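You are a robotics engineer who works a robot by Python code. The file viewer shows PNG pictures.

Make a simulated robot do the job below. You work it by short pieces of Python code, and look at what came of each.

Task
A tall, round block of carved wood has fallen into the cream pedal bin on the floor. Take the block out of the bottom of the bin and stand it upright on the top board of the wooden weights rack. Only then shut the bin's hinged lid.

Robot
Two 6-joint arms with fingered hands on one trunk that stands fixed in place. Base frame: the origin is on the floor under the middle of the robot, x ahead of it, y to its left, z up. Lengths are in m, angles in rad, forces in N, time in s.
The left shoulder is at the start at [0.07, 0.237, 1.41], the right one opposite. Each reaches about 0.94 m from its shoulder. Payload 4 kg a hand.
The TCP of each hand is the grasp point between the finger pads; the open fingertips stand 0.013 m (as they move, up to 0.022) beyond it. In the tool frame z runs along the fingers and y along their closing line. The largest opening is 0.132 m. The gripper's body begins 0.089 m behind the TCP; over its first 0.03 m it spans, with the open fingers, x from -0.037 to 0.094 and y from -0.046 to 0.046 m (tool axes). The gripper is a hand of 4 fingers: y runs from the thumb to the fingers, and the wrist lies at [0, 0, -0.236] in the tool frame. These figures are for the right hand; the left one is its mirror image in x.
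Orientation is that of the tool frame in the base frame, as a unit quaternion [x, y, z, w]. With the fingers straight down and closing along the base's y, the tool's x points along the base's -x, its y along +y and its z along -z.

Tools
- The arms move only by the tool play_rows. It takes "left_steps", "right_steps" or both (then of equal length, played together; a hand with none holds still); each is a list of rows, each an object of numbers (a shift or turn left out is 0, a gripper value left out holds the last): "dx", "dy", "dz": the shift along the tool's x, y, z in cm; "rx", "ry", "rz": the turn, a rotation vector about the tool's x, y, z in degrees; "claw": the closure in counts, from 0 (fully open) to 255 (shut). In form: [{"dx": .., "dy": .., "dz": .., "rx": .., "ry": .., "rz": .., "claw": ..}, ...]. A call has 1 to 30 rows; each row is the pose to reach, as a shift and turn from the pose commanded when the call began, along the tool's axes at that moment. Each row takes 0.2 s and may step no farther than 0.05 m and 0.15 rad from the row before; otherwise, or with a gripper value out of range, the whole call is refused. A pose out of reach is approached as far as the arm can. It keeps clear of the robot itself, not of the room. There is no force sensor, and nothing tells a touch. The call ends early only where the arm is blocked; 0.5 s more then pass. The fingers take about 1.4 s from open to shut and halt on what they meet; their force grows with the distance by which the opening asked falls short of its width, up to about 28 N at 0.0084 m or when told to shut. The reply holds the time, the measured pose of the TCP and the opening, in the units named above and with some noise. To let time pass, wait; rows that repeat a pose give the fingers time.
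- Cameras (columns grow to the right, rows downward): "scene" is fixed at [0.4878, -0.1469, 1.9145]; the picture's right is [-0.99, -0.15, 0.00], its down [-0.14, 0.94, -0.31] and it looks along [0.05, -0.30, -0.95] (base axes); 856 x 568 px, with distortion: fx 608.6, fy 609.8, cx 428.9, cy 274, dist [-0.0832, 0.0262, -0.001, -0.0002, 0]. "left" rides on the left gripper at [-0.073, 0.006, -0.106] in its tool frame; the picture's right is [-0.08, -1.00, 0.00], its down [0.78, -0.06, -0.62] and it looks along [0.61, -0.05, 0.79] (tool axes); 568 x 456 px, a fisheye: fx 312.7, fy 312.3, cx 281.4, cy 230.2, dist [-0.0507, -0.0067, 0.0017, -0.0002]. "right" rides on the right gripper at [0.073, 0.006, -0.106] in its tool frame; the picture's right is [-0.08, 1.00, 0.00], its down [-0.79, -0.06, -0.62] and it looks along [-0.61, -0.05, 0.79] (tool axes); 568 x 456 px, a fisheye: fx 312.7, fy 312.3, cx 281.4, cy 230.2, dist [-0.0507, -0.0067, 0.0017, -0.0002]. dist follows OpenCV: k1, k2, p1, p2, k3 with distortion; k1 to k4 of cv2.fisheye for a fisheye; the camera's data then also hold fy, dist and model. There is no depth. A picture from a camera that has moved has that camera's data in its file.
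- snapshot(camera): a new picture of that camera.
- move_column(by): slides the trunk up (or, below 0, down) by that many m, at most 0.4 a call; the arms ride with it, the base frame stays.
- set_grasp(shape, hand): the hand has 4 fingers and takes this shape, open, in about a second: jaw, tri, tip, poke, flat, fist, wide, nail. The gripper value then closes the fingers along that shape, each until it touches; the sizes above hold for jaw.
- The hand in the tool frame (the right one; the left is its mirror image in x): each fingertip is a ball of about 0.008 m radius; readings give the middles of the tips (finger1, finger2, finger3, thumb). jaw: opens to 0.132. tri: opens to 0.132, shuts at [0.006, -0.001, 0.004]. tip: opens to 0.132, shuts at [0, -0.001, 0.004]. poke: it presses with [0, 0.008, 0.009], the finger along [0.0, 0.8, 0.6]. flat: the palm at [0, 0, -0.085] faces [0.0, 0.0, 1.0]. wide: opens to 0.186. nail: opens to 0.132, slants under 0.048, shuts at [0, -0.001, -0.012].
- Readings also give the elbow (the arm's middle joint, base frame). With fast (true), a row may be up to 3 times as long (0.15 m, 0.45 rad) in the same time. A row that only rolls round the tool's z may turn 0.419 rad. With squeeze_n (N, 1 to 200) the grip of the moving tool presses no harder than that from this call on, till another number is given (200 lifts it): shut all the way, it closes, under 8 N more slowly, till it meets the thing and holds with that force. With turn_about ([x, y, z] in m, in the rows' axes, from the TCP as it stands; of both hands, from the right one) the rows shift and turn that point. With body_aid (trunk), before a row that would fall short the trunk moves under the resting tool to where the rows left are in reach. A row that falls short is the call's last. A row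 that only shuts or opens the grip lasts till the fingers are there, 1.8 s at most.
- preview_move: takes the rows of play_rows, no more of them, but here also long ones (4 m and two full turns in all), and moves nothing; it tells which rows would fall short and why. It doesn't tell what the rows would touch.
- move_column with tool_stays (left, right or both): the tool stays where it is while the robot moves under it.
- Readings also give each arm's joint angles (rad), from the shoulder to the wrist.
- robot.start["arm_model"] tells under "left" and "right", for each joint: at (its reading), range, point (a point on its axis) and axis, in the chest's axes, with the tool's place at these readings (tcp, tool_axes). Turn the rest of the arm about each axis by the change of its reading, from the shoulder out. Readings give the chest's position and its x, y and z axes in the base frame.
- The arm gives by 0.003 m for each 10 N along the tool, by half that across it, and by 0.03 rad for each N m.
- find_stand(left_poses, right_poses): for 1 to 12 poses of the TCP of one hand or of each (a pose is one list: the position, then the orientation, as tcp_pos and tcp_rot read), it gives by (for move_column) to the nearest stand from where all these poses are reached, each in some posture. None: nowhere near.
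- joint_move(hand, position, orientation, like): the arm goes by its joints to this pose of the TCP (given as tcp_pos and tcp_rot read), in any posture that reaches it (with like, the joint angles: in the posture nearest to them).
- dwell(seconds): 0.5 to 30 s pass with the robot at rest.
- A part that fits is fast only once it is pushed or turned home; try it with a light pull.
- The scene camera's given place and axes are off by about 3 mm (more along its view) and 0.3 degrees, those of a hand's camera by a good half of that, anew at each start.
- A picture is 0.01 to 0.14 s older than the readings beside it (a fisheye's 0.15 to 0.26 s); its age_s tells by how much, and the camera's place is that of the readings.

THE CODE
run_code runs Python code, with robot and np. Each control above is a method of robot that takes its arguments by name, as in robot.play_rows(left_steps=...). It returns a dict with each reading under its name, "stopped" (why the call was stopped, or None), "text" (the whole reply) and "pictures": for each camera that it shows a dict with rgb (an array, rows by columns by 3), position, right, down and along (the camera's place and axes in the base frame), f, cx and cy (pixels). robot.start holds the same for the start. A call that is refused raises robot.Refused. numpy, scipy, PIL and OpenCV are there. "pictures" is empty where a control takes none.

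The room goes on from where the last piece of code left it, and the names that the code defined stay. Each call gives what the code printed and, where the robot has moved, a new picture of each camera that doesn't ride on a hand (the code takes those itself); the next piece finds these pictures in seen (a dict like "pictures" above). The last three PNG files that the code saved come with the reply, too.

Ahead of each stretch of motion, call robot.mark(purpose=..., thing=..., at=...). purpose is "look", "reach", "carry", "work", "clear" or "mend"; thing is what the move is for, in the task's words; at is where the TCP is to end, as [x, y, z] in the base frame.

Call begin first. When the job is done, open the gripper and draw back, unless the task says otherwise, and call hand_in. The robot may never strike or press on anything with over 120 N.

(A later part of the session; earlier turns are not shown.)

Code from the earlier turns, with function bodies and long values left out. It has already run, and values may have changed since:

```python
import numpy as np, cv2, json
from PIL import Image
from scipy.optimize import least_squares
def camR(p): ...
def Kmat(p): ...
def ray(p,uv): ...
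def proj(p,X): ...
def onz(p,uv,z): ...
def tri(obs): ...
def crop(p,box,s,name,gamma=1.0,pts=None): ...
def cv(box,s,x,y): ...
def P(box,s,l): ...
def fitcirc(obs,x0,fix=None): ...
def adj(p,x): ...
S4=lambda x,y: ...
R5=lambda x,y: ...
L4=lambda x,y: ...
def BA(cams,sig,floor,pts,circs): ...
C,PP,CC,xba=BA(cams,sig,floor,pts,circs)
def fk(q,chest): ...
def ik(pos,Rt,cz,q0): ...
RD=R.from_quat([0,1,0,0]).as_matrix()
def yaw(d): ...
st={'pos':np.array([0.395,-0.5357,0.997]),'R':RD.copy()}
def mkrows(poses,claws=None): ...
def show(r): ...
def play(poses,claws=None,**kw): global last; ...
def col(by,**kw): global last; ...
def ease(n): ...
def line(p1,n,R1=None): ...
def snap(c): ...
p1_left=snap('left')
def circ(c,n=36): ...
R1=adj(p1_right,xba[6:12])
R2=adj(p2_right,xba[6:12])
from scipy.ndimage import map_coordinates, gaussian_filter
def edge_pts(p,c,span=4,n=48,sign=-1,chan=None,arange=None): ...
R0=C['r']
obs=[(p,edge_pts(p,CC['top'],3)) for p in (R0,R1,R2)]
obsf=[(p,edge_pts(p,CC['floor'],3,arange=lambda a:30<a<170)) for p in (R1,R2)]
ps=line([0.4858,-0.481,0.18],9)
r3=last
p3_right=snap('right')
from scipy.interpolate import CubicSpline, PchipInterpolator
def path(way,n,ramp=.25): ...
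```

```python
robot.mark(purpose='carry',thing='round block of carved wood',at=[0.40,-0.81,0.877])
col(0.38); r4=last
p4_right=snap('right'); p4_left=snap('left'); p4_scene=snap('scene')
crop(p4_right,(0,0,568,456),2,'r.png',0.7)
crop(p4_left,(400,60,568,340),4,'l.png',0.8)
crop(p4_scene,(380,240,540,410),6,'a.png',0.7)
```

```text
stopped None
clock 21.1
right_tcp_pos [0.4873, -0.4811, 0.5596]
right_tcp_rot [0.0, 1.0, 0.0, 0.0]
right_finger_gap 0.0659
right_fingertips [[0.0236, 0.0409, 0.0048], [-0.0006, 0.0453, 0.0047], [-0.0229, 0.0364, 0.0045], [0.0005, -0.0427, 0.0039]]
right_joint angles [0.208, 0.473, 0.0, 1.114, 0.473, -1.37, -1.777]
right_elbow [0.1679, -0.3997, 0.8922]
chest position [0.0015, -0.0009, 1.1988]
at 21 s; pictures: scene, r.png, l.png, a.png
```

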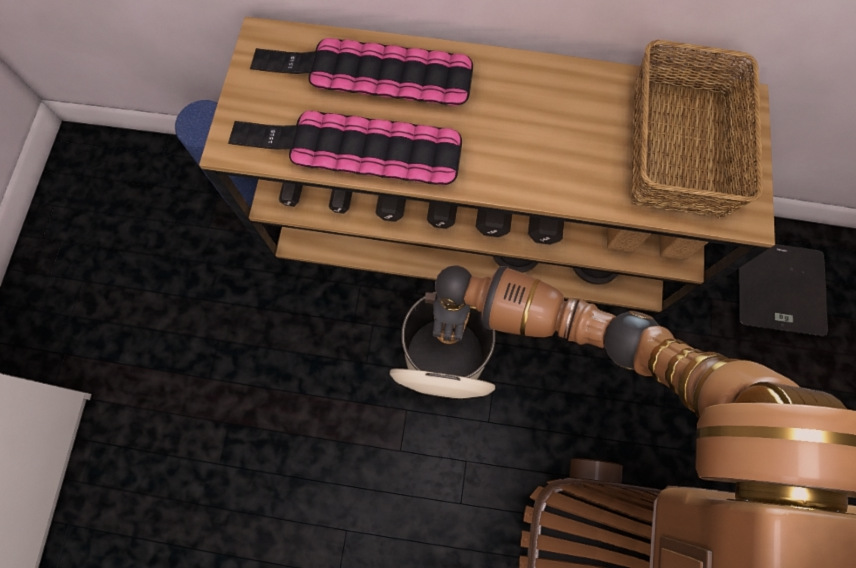

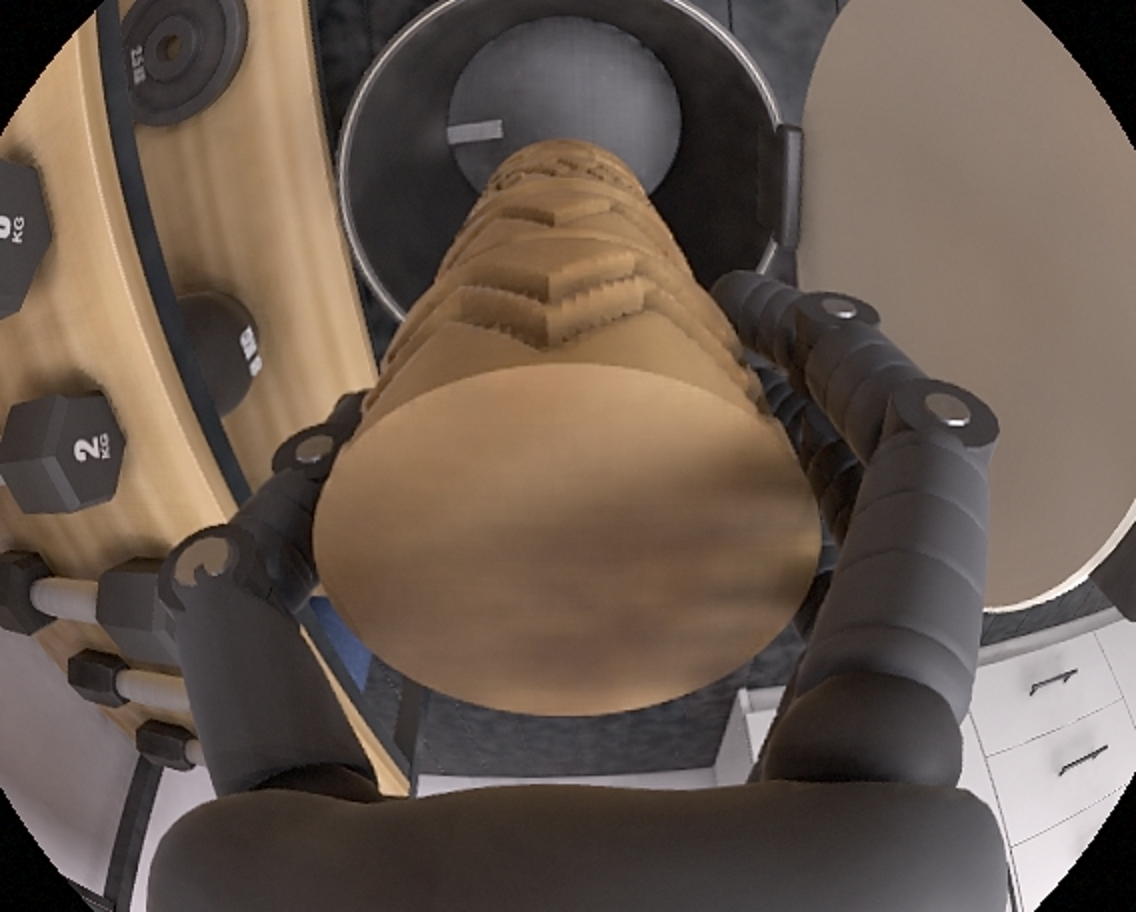

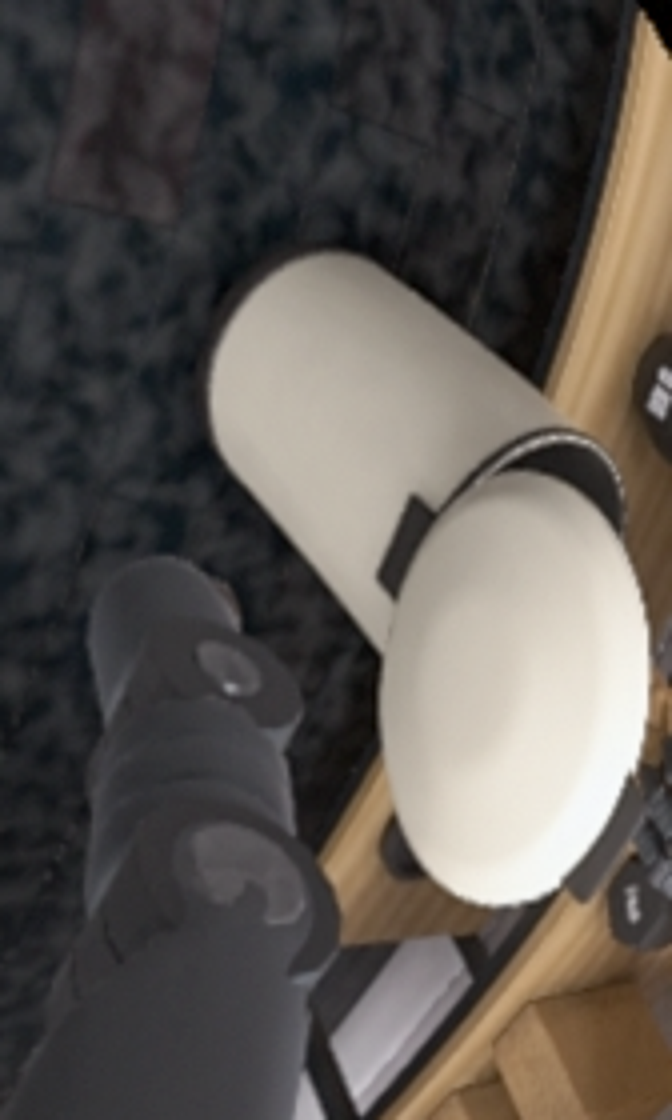

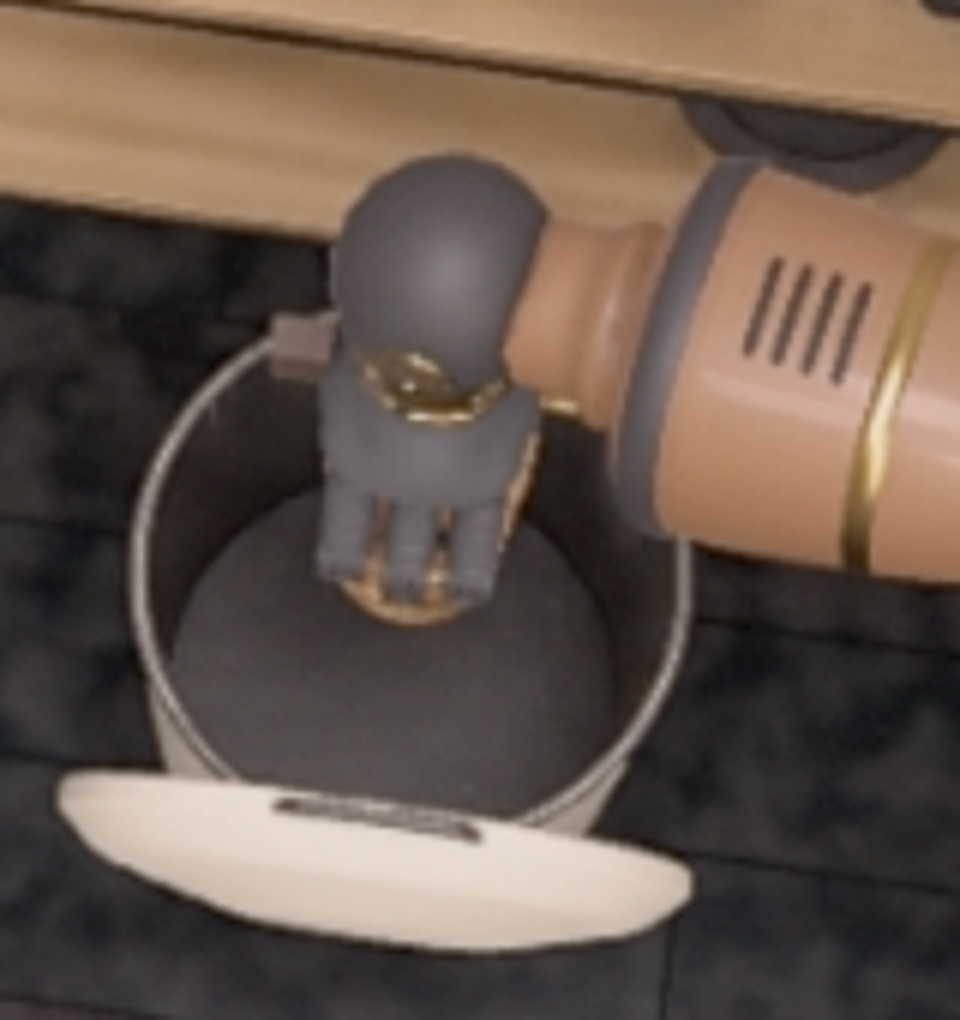

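```python
R3=adj(p3_right,xba[6:12]); R4=adj(p4_right,xba[6:12])
c0=[.4865,-.481,.018,.1175]
obsf=[(R1,edge_pts(R1,c0,3,n=72,arange=lambda a:30<a<230)),(R2,edge_pts(R2,c0,3,n=72,arange=lambda a:50<a<230)),(R3,edge_pts(R3,c0,5,n=72,arange=lambda a:95<a<150 or 215<a<255)),(R4,edge_pts(R4,c0,3,n=72,arange=lambda a:60<a<255))]
print(fitcirc(obsf,c0))
o=[(R1,cv((160,0),5,461,296)),(R2,cv((200,0),7,281,502)),(R3,cv((0,0),2,415,219))]; print(tri(o))
o=[(R1,cv((160,0),5,464,341)),(R2,cv((200,0),7,293,588)),(R3,cv((0,0),2,421,262))]; print(tri(o))
o=[(R1,cv((160,0),5,330,314)),(R2,cv((200,0),7,33,543)),(R3,cv((0,0),2,301,241))]; print(tri(o))
# block foot seen at the grasp
ft=P((0,0),2,[(565,141),(530,149),(600,148),(500,170),(630,170)])
for z in(.005,.015,.025): print(z,fitcirc([(R3,ft)],[.486,-.481,z,.038],z))
tp=P((0,0),2,[(565,365),(314,540),(821,545),(565,716),(380,410),(750,410),(380,668),(750,672)])
for z in(.218,.221,.224): print(z,fitcirc([(R3,tp)],[.486,-.481,z,.038],z))
crop(R3,(130,0,440,200),4,'r.png',0.6,np.vstack([obsf[2][1]]+[proj(R3,circ([.486,-.4815,z,.039]))[12:25] for z in(0.015,)]))
```

```text
(array([ 0.4863, -0.4821,  0.0267,  0.1168]), np.float64(0.0014))
(array([ 0.4768, -0.5442,  0.0272]), [array([-0.8, -0.3]), array([ 0.8, -0.1]), array([0.5, 0.7])])
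(array([ 0.4971, -0.5446,  0.0272]), [array([-0.6, -0.3]), array([0.4, 0.1]), array([0.8, 0.5])])
(array([ 0.4774, -0.5986,  0.0297]), [array([-0.7, -0.2]), array([ 0.7, -0.4]), array([0.4, 1.1])])
0.005 (array([ 0.4903, -0.4811, -0.0373,  0.0382]), np.float64(0.0001))
0.015 (array([ 0.4874, -0.4809,  0.0203,  0.0369]), np.float64(0.0001))
0.025 (array([ 0.4846, -0.4807,  0.7103,  0.0355]), np.float64(0.0001))
0.218 (array([ 0.4922, -0.4814,  0.1957,  0.0442]), np.float64(0.0012))
0.221 (array([ 0.4886, -0.4812,  0.2158,  0.0422]), np.float64(0.0011))
0.224 (array([ 0.485 , -0.4809,  0.2239,  0.0402]), np.float64(0.0011))
at 21 s; pictures: r.png
```

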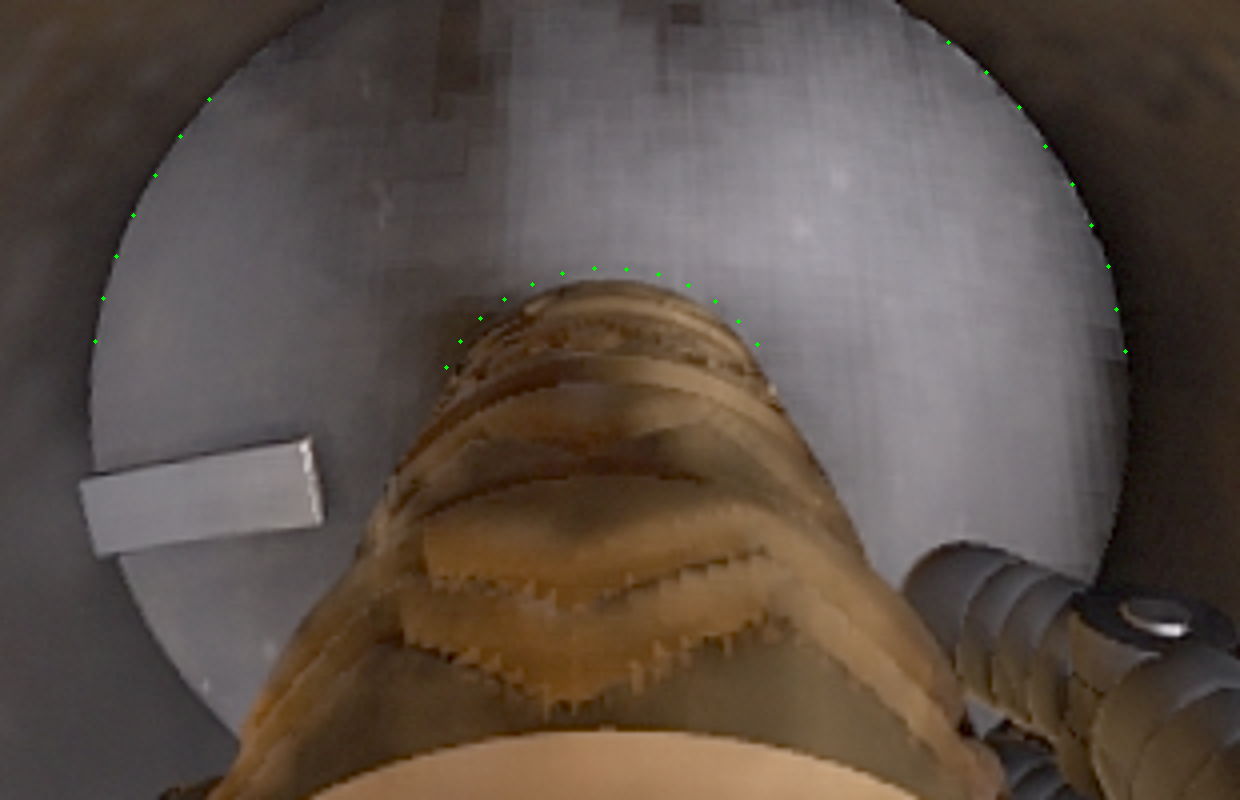

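```python
L0=C['l']; L1=adj(p1_left,xba[12:18]); L4_=adj(p4_left,xba[12:18])
c2=PP['c2']; tiles=[]
for p in (L0,L1,L4_,C['s']):
    u=proj(p,c2); b=(int(u[0])-20,int(u[1])-20,int(u[0])+20,int(u[1])+20); print(u,b)
    crop(p,b,10,'t.png',0.9,[u]+[proj(p,c2+[d,0,0]) for d in(.05,.1)]); tiles.append(np.array(Image.open('t.png')))
Image.fromarray(np.vstack([np.hstack(tiles[:2]),np.hstack(tiles[2:])])).save('a.png')
way=[st['pos'],(.4858,-.483,.68),(.483,-.50,.82),(.468,-.58,.918),(.43,-.72,.932),(.402,-.805,.912),(.40,-.81,.888)]
Pc=path(way,20); print(np.linalg.norm(np.diff(np.vstack([st['pos'],Pc]),axis=0),axis=1).round(3))
q=np.array(r4['right_joint angles'])
for p in Pc:
    q,e,pp=ik(p,RD,1.2,q); print(p.round(3),round(e,4),q.round(2),pp[3].round(2))
print(robot.preview_move(right_steps=mkrows([(p,RD) for p in Pc]))['text'])
```

```text
[491.421  367.5082] (471, 347, 511, 387)
[513.088 446.862] (493, 426, 533, 466)
[504.4396 408.1727] (484, 388, 524, 428)
[774.1417 245.4439] (754, 225, 794, 265)
[0.006 0.018 0.028 0.036 0.04  0.04  0.04  0.04  0.04  0.04  0.04  0.04  0.04  0.04  0.04  0.039 0.036 0.028 0.018 0.006]
[ 0.486 -0.481  0.566] 0.0 [ 0.21  0.48  0.    1.13  0.47 -1.38 -1.77] [ 0.17 -0.4   0.89]
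[ 0.486 -0.481  0.585] 0.0 [ 0.19  0.5   0.    1.19  0.49 -1.43 -1.75] [ 0.16 -0.41  0.9 ]
[ 0.486 -0.481  0.613] 0.0 [ 0.17  0.53  0.    1.29  0.52 -1.5  -1.71] [ 0.15 -0.42  0.9 ]
[ 0.486 -0.482  0.649] 0.0 [ 0.16  0.58  0.    1.39  0.57 -1.58 -1.67] [ 0.15 -0.43  0.91]
[ 0.486 -0.483  0.688] 0.0 [ 0.15  0.63  0.    1.49  0.63 -1.66 -1.62] [ 0.14 -0.45  0.92]
[ 0.485 -0.486  0.728] 0.0 [ 0.16  0.69  0.    1.57  0.69 -1.73 -1.57] [ 0.14 -0.47  0.93]
[ 0.485 -0.49   0.768] 0.0 [ 0.18  0.76  0.    1.64  0.77 -1.79 -1.53] [ 0.15 -0.48  0.95]
[ 0.483 -0.497  0.808] 0.0 [ 0.2   0.83  0.    1.68  0.86 -1.85 -1.49] [ 0.15 -0.5   0.97]
[ 0.481 -0.51   0.846] 0.0 [ 0.23  0.92  0.    1.7   0.95 -1.88 -1.46] [ 0.15 -0.52  1.  ]
[ 0.478 -0.531  0.879] 0.0 [ 0.25  1.01  0.    1.7   1.04 -1.89 -1.46] [ 0.15 -0.54  1.02]
[ 0.472 -0.559  0.907] 0.0 [ 0.26  1.11  0.    1.66  1.14 -1.87 -1.49] [ 0.14 -0.56  1.06]
[ 0.465 -0.595  0.921] 0.0 [ 0.24  1.21  0.    1.59  1.21 -1.82 -1.55] [ 0.13 -0.57  1.08]
[ 0.455 -0.634  0.927] 0.0 [ 0.2   1.29  0.    1.5   1.28 -1.75 -1.64] [ 0.12 -0.58  1.11]
[ 0.444 -0.672  0.93 ] 0.0 [ 0.18  1.35  0.    1.4   1.32 -1.71 -1.74] [ 0.11 -0.59  1.13]
[ 0.433 -0.711  0.932] 0.0 [ 0.19  1.36  0.    1.28  1.31 -1.7  -1.85] [ 0.11 -0.59  1.13]
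[ 0.421 -0.748  0.93 ] 0.0 [ 0.27  1.33  0.    1.15  1.24 -1.72 -1.99] [ 0.12 -0.58  1.13]
[ 0.41  -0.782  0.924] 0.0 [ 0.37  1.28  0.    1.    1.13 -1.74 -2.12] [ 0.14 -0.58  1.12]
[ 0.402 -0.805  0.912] 0.0 [ 0.47  1.24  0.    0.87  1.03 -1.73 -2.23] [ 0.15 -0.58  1.11]
[ 0.4   -0.81   0.894] 0.0 [ 0.47  1.22  0.    0.84  1.01 -1.7  -2.26] [ 0.15 -0.57  1.1 ]
[ 0.4   -0.81   0.888] 0.0 [ 0.46  1.21  0.    0.83  1.   -1.69 -2.26] [ 0.15 -0.57  1.1 ]
every row is in reach
right fingertips at the last pose, as now bent (base frame): [[0.378, -0.77, 0.883], [0.401, -0.765, 0.883], [0.424, -0.773, 0.883], [0.401, -0.853, 0.885]]
at 21 s; pictures: scene, t.png, a.png
```

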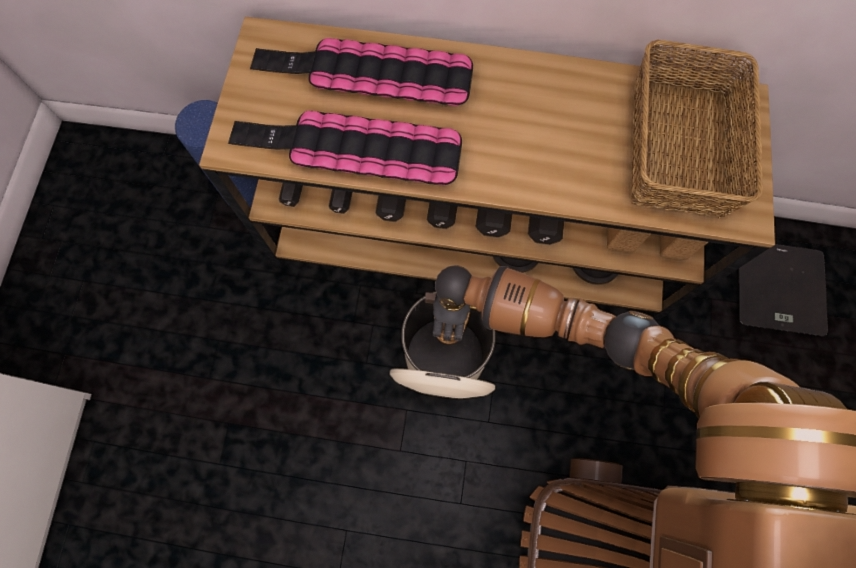

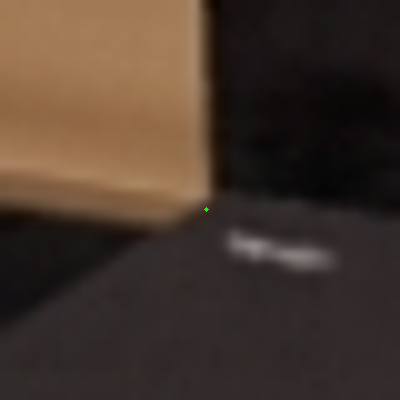

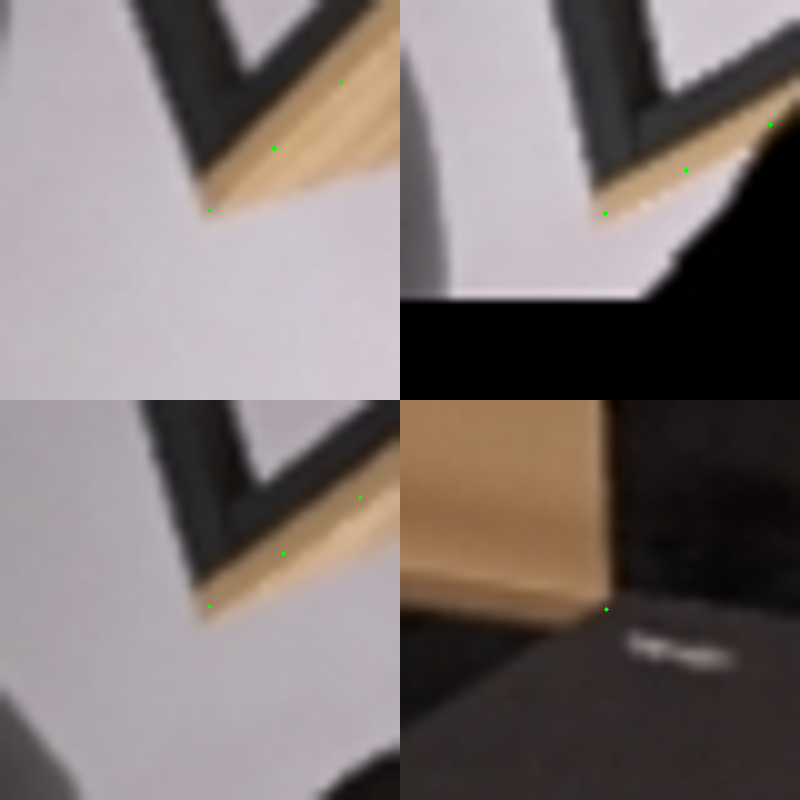

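```python
robot.mark(purpose='carry',thing='round block of carved wood',at=[0.40,-0.81,0.876])
way=[st['pos'],(.4858,-.483,.68),(.483,-.50,.82),(.468,-.58,.92),(.43,-.72,.936),(.402,-.805,.917),(.40,-.81,.893)]
play([(p,RD) for p in path(way,21)]); r5=last
p5_right=snap('right'); p5_scene=snap('scene')
crop(p5_right,(0,0,568,456),2,'r.png',0.9)
crop(p5_scene,(420,60,600,220),6,'a.png',0.9)
```

```text
stopped None
clock 26.5
right_tcp_pos [0.3996, -0.813, 0.8923]
right_tcp_rot [0.0, 1.0, 0.0, 0.0]
right_finger_gap 0.0654
right_fingertips [[0.0227, 0.0386, 0.0049], [-0.0006, 0.0453, 0.0047], [-0.0227, 0.0353, 0.0048], [0.0005, -0.0427, 0.0039]]
right_joint angles [0.466, 1.223, 0.0, 0.836, 1.011, -1.7, -2.258]
right_elbow [0.1536, -0.5736, 1.1037]
chest position [0.0013, -0.0013, 1.1989]
at 27 s; pictures: scene, r.png, a.png
```

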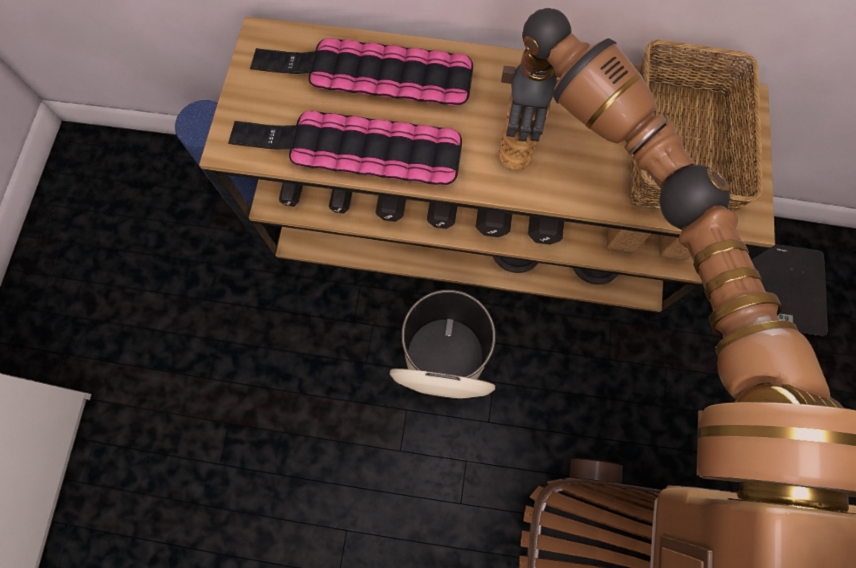

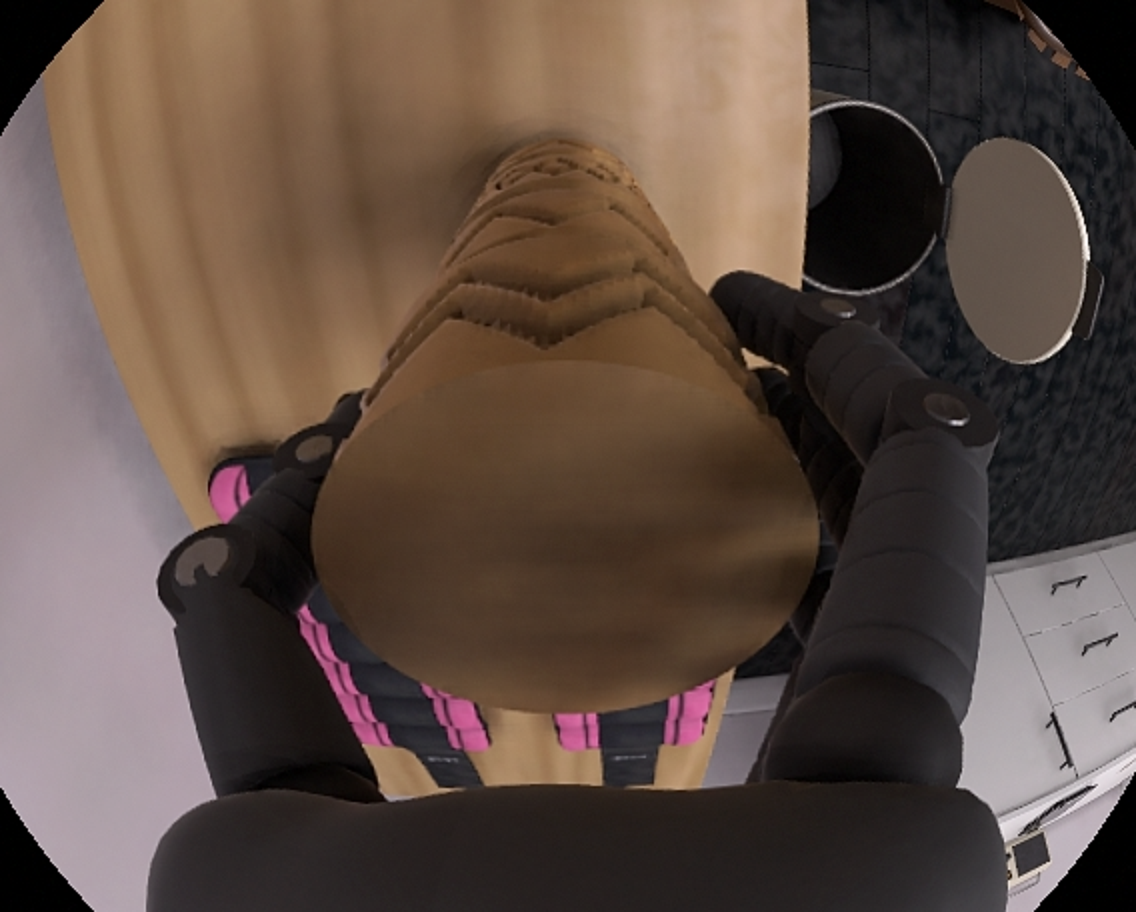

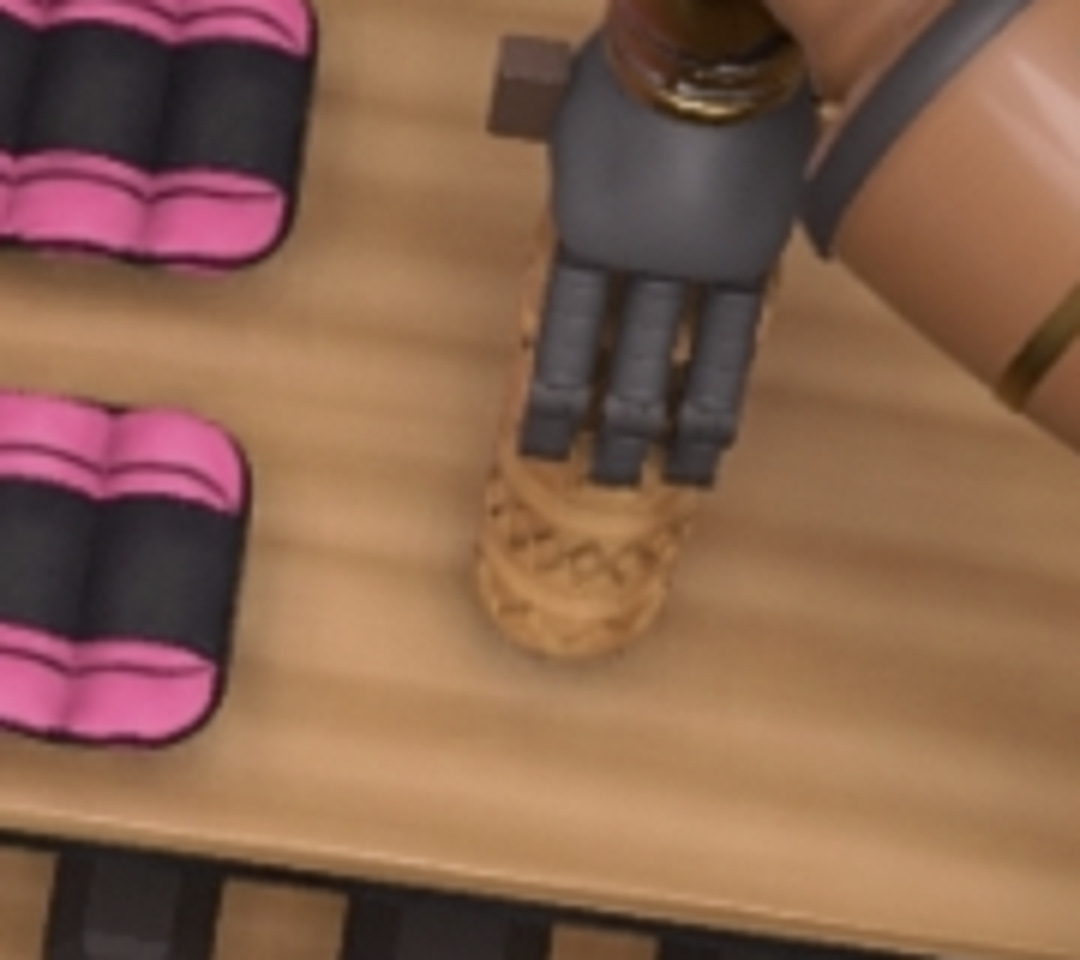

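```python
R5_=adj(p5_right,xba[6:12])
def line_edge(p,y,z,xs,span,sign):
    g=p['rgb'].astype(float)@np.array([1,0,-1.]); out=[]
    for x in xs:
        u=proj(p,[x,y,z]); d=proj(p,[x,y+.005,z])-u; d/=np.linalg.norm(d)
        t=np.arange(-span,span+.01,.1); q=u+t[:,None]*d
        v=map_coordinates(g,[q[:,1],q[:,0]],order=3); dv=np.gradient(gaussian_filter(v,7))*sign
        out.append(q[np.argmax(dv)])
    return np.array(out)
xs=np.linspace(.32,.52,9)
b0=line_edge(R0,-1.10,.72,np.linspace(.45,.6,7),6,1); b5=line_edge(R5_,-1.10,.72,np.linspace(.42,.57,7),8,1); bS=line_edge(C['s'],-1.10,.72,np.linspace(.45,.6,7),5,1)
f5=line_edge(R5_,-.697,.72,np.linspace(.32,.45,7),6,-1)
for z in(.71,.715,.72,.725):
    print(z,'back',onz(R0,b0,z)[:,1].mean().round(4),onz(R5_,b5,z)[:,1].mean().round(4),onz(C['s'],bS,z)[:,1].mean().round(4),'front5',onz(R5_,f5,z)[:,1].mean().round(4))
crop(R0,(120,0,220,160),7,'r1.png',0.9,[proj(R0,[x,-.696,z]) for x in xs for z in(.72,.70)])
crop(R5_,(180,340,380,410),6,'r.png',0.7)
ft=P((420,60),6,[(565,659),(520,648),(490,615),(620,648),(655,615)])
for z in(.73,.735,.74): print(z,fitcirc([(C['s'],ft)],[.4,-.81,z,.038],z))
```

```text
0.71 back -1.1129 -1.111 -1.1093 front5 -0.6929
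0.715 back -1.1055 -1.1057 -1.1053 front5 -0.6949
0.72 back -1.098 -1.1004 -1.1013 front5 -0.6969
0.725 back -1.0906 -1.0952 -1.0973 front5 -0.6988
0.73 (array([ 0.3977, -0.8119,  0.721 ,  0.034 ]), np.float64(0.0005))
0.735 (array([ 0.3981, -0.809 ,  0.7306,  0.0338]), np.float64(0.0005))
0.74 (array([ 0.3985, -0.8062,  0.7399,  0.0337]), np.float64(0.0005))
at 27 s; pictures: r1.png, r.png
```

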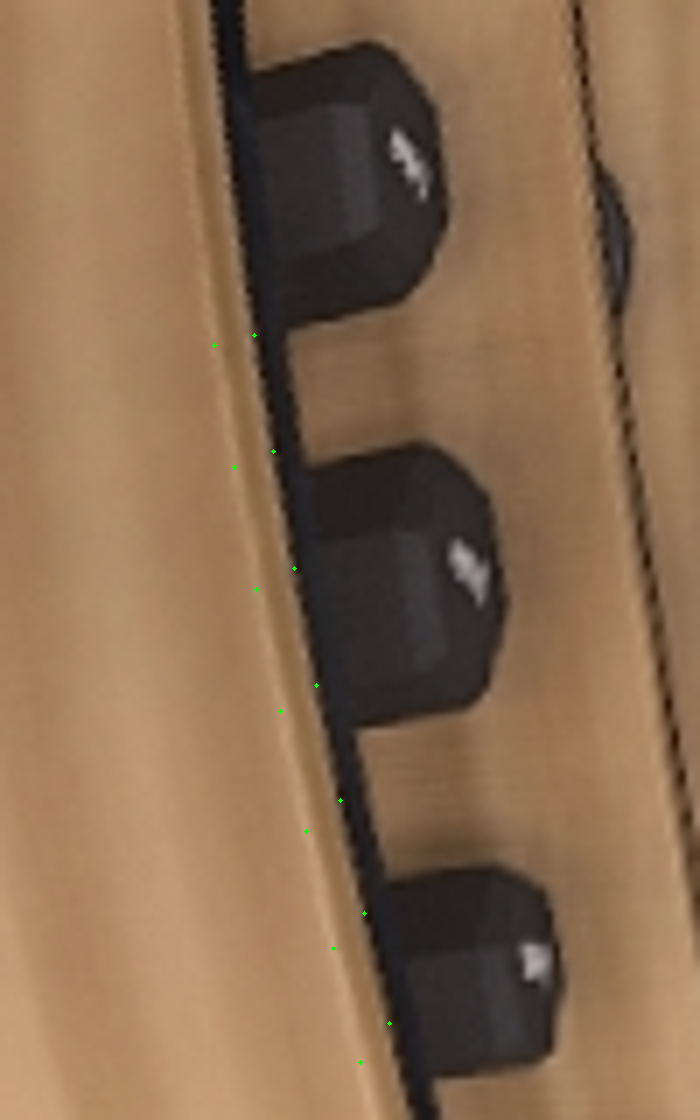

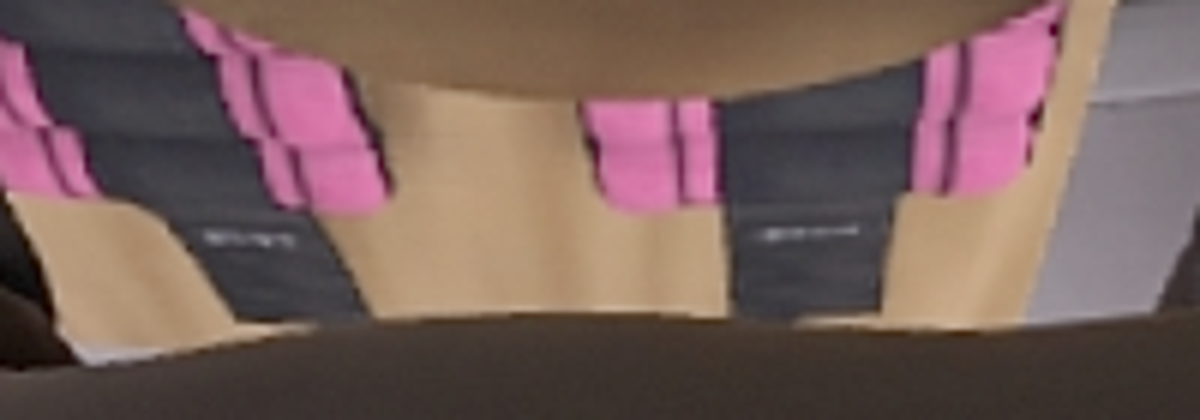

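```python
play(line([0.40,-0.81,0.8725],5)); r6=last
p6_right=snap('right'); p6_scene=snap('scene')
crop(p6_right,(0,0,568,456),2,'r.png',0.9)
crop(p6_scene,(420,60,600,220),6,'a.png',0.9)
for r in(r5,r6): print(fk(r['right_joint angles'],np.array([0,0,1.2]))[0])
```

```text
stopped None
clock 28.1
right_tcp_pos [0.3979, -0.8108, 0.8755]
right_tcp_rot [0.001, 1.0, 0.001, 0.0]
right_finger_gap 0.0653
right_fingertips [[0.0227, 0.0386, 0.0049], [-0.0006, 0.0453, 0.0047], [-0.0227, 0.0353, 0.0048], [0.0005, -0.0427, 0.0039]]
right_joint angles [0.447, 1.206, 0.0, 0.82, 1.011, -1.667, -2.265]
right_elbow [0.1519, -0.5728, 1.0946]
chest position [0.0016, 0.0003, 1.1972]
[ 0.399  -0.8107  0.8967]
[ 0.399  -0.8103  0.8787]
at 28 s; pictures: scene, r.png, a.png
```

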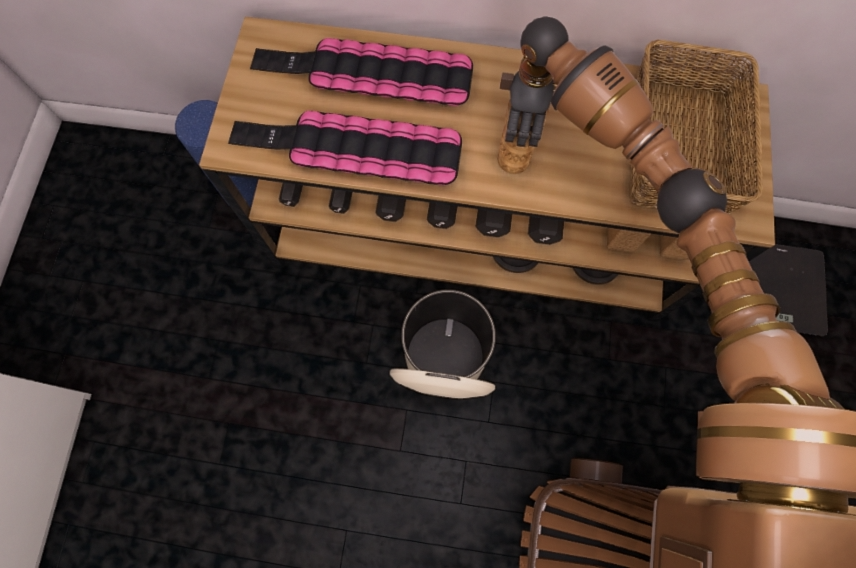

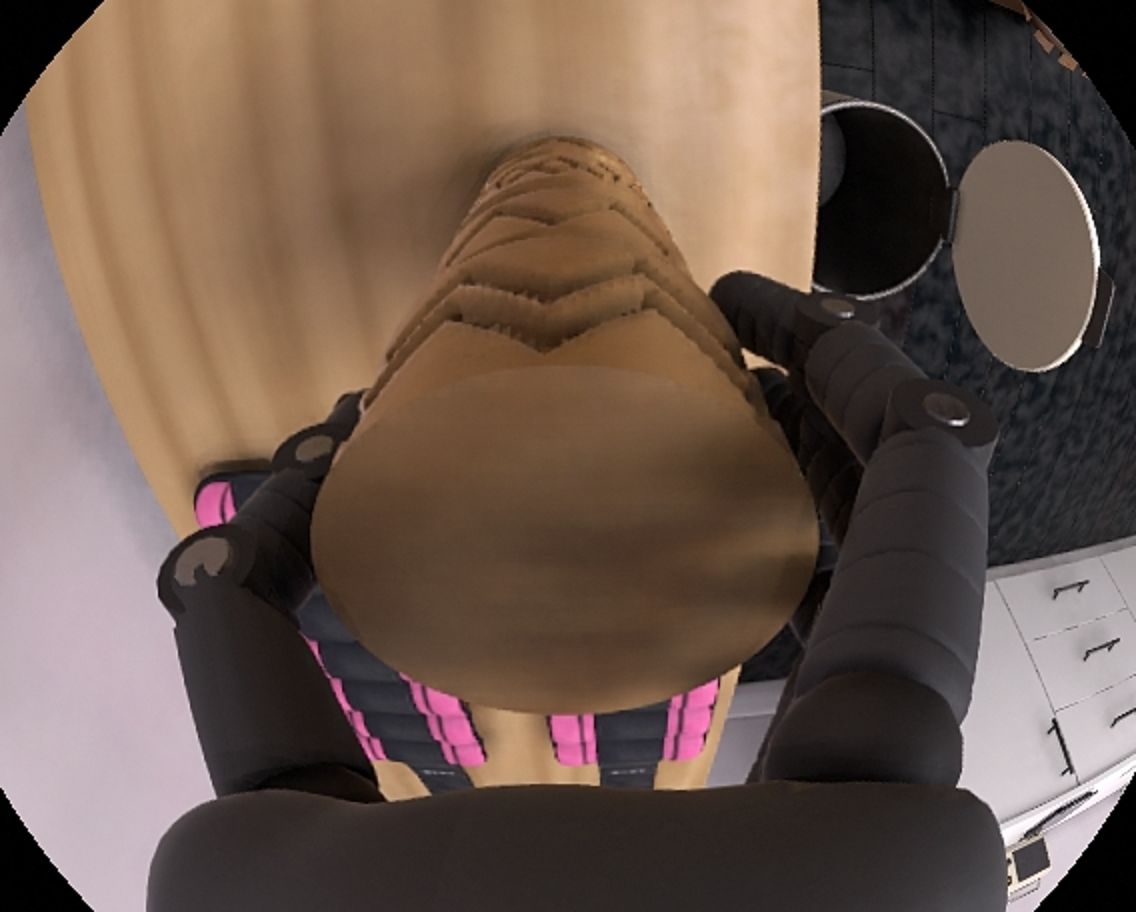

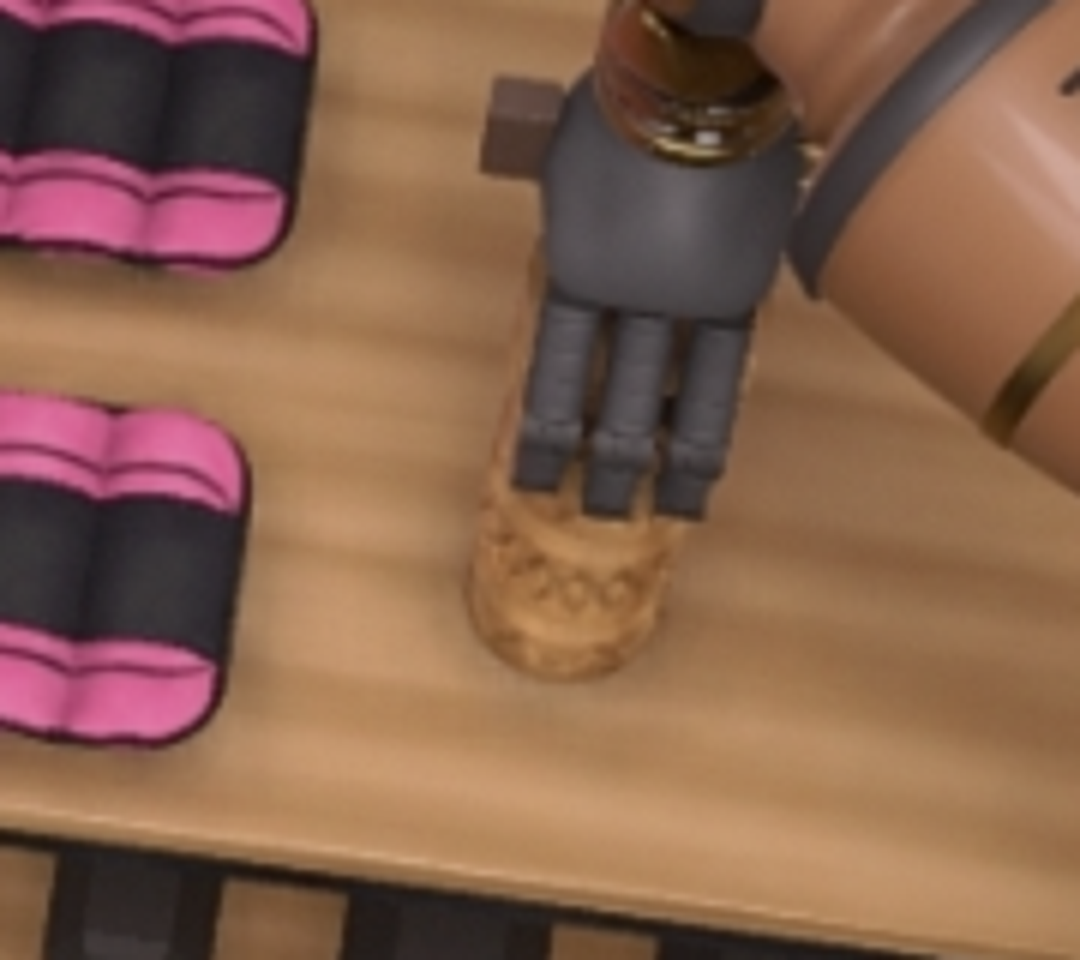

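```python
R6=adj(p6_right,xba[6:12])
l0=P((230,0),5,[(725,226),(660,300),(644,420),(660,600),(700,730),(760,795),(815,735),(838,620),(838,480),(815,350),(770,260)])
l1=P((0,0),2,[(828,4),(793,100),(787,250),(800,360),(828,445),(1010,553),(1050,525),(1110,430),(1131,300),(1110,150),(1060,60)])
l6=P((0,0),2,[(1013,141),(970,165),(954,230),(965,310),(1000,360),(1035,370),(1070,348),(1094,280),(1085,200),(1055,158)])
def lidres(x,obs):
    c=x[:3]; th=x[3]; n=np.array([0,-np.sin(th),-np.cos(th)]); out=[]
    for p,uv in obs:
        d=ray(p,uv); t=((c-p['position'])@n)/(d@n); X=p['position']+d*t[:,None]
        out+=list(np.linalg.norm(X-c,axis=1)-x[4])
    return out
s=least_squares(lidres,[.486,-.345,.48,np.radians(95),.122],args=([(R0,l0),(R1,l1),(R6,l6)],)); print(s.x,np.degrees(s.x[3]),np.std(s.fun))
crop(R6,(450,50,568,200),7,'r.png',0.7)
crop(L1,(490,200,568,370),6,'l.png',1.2)
print('hinge',tri([(R1,cv((160,0),5,1160,320)),(R0,cv((230,0),5,634,392)),(R2,cv((0,0),2,987,238))]))
print('hinge',tri([(R1,cv((160,0),5,1152,592)),(R0,cv((230,0),5,632,510))]))
```

```text
[ 0.4837 -0.3479  0.4722  1.6339  0.1245] 93.61307738169377 0.002964475052886914
hinge (array([ 0.4546, -0.3606,  0.3522]), [array([-0.6,  0.4]), array([ 0.2, -0.4]), array([0.2, 1. ])])
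hinge (array([ 0.5127, -0.3676,  0.3748]), [array([ 0.1, -0.2]), array([-0. ,  0.1])])
at 28 s; pictures: r.png, l.png
```

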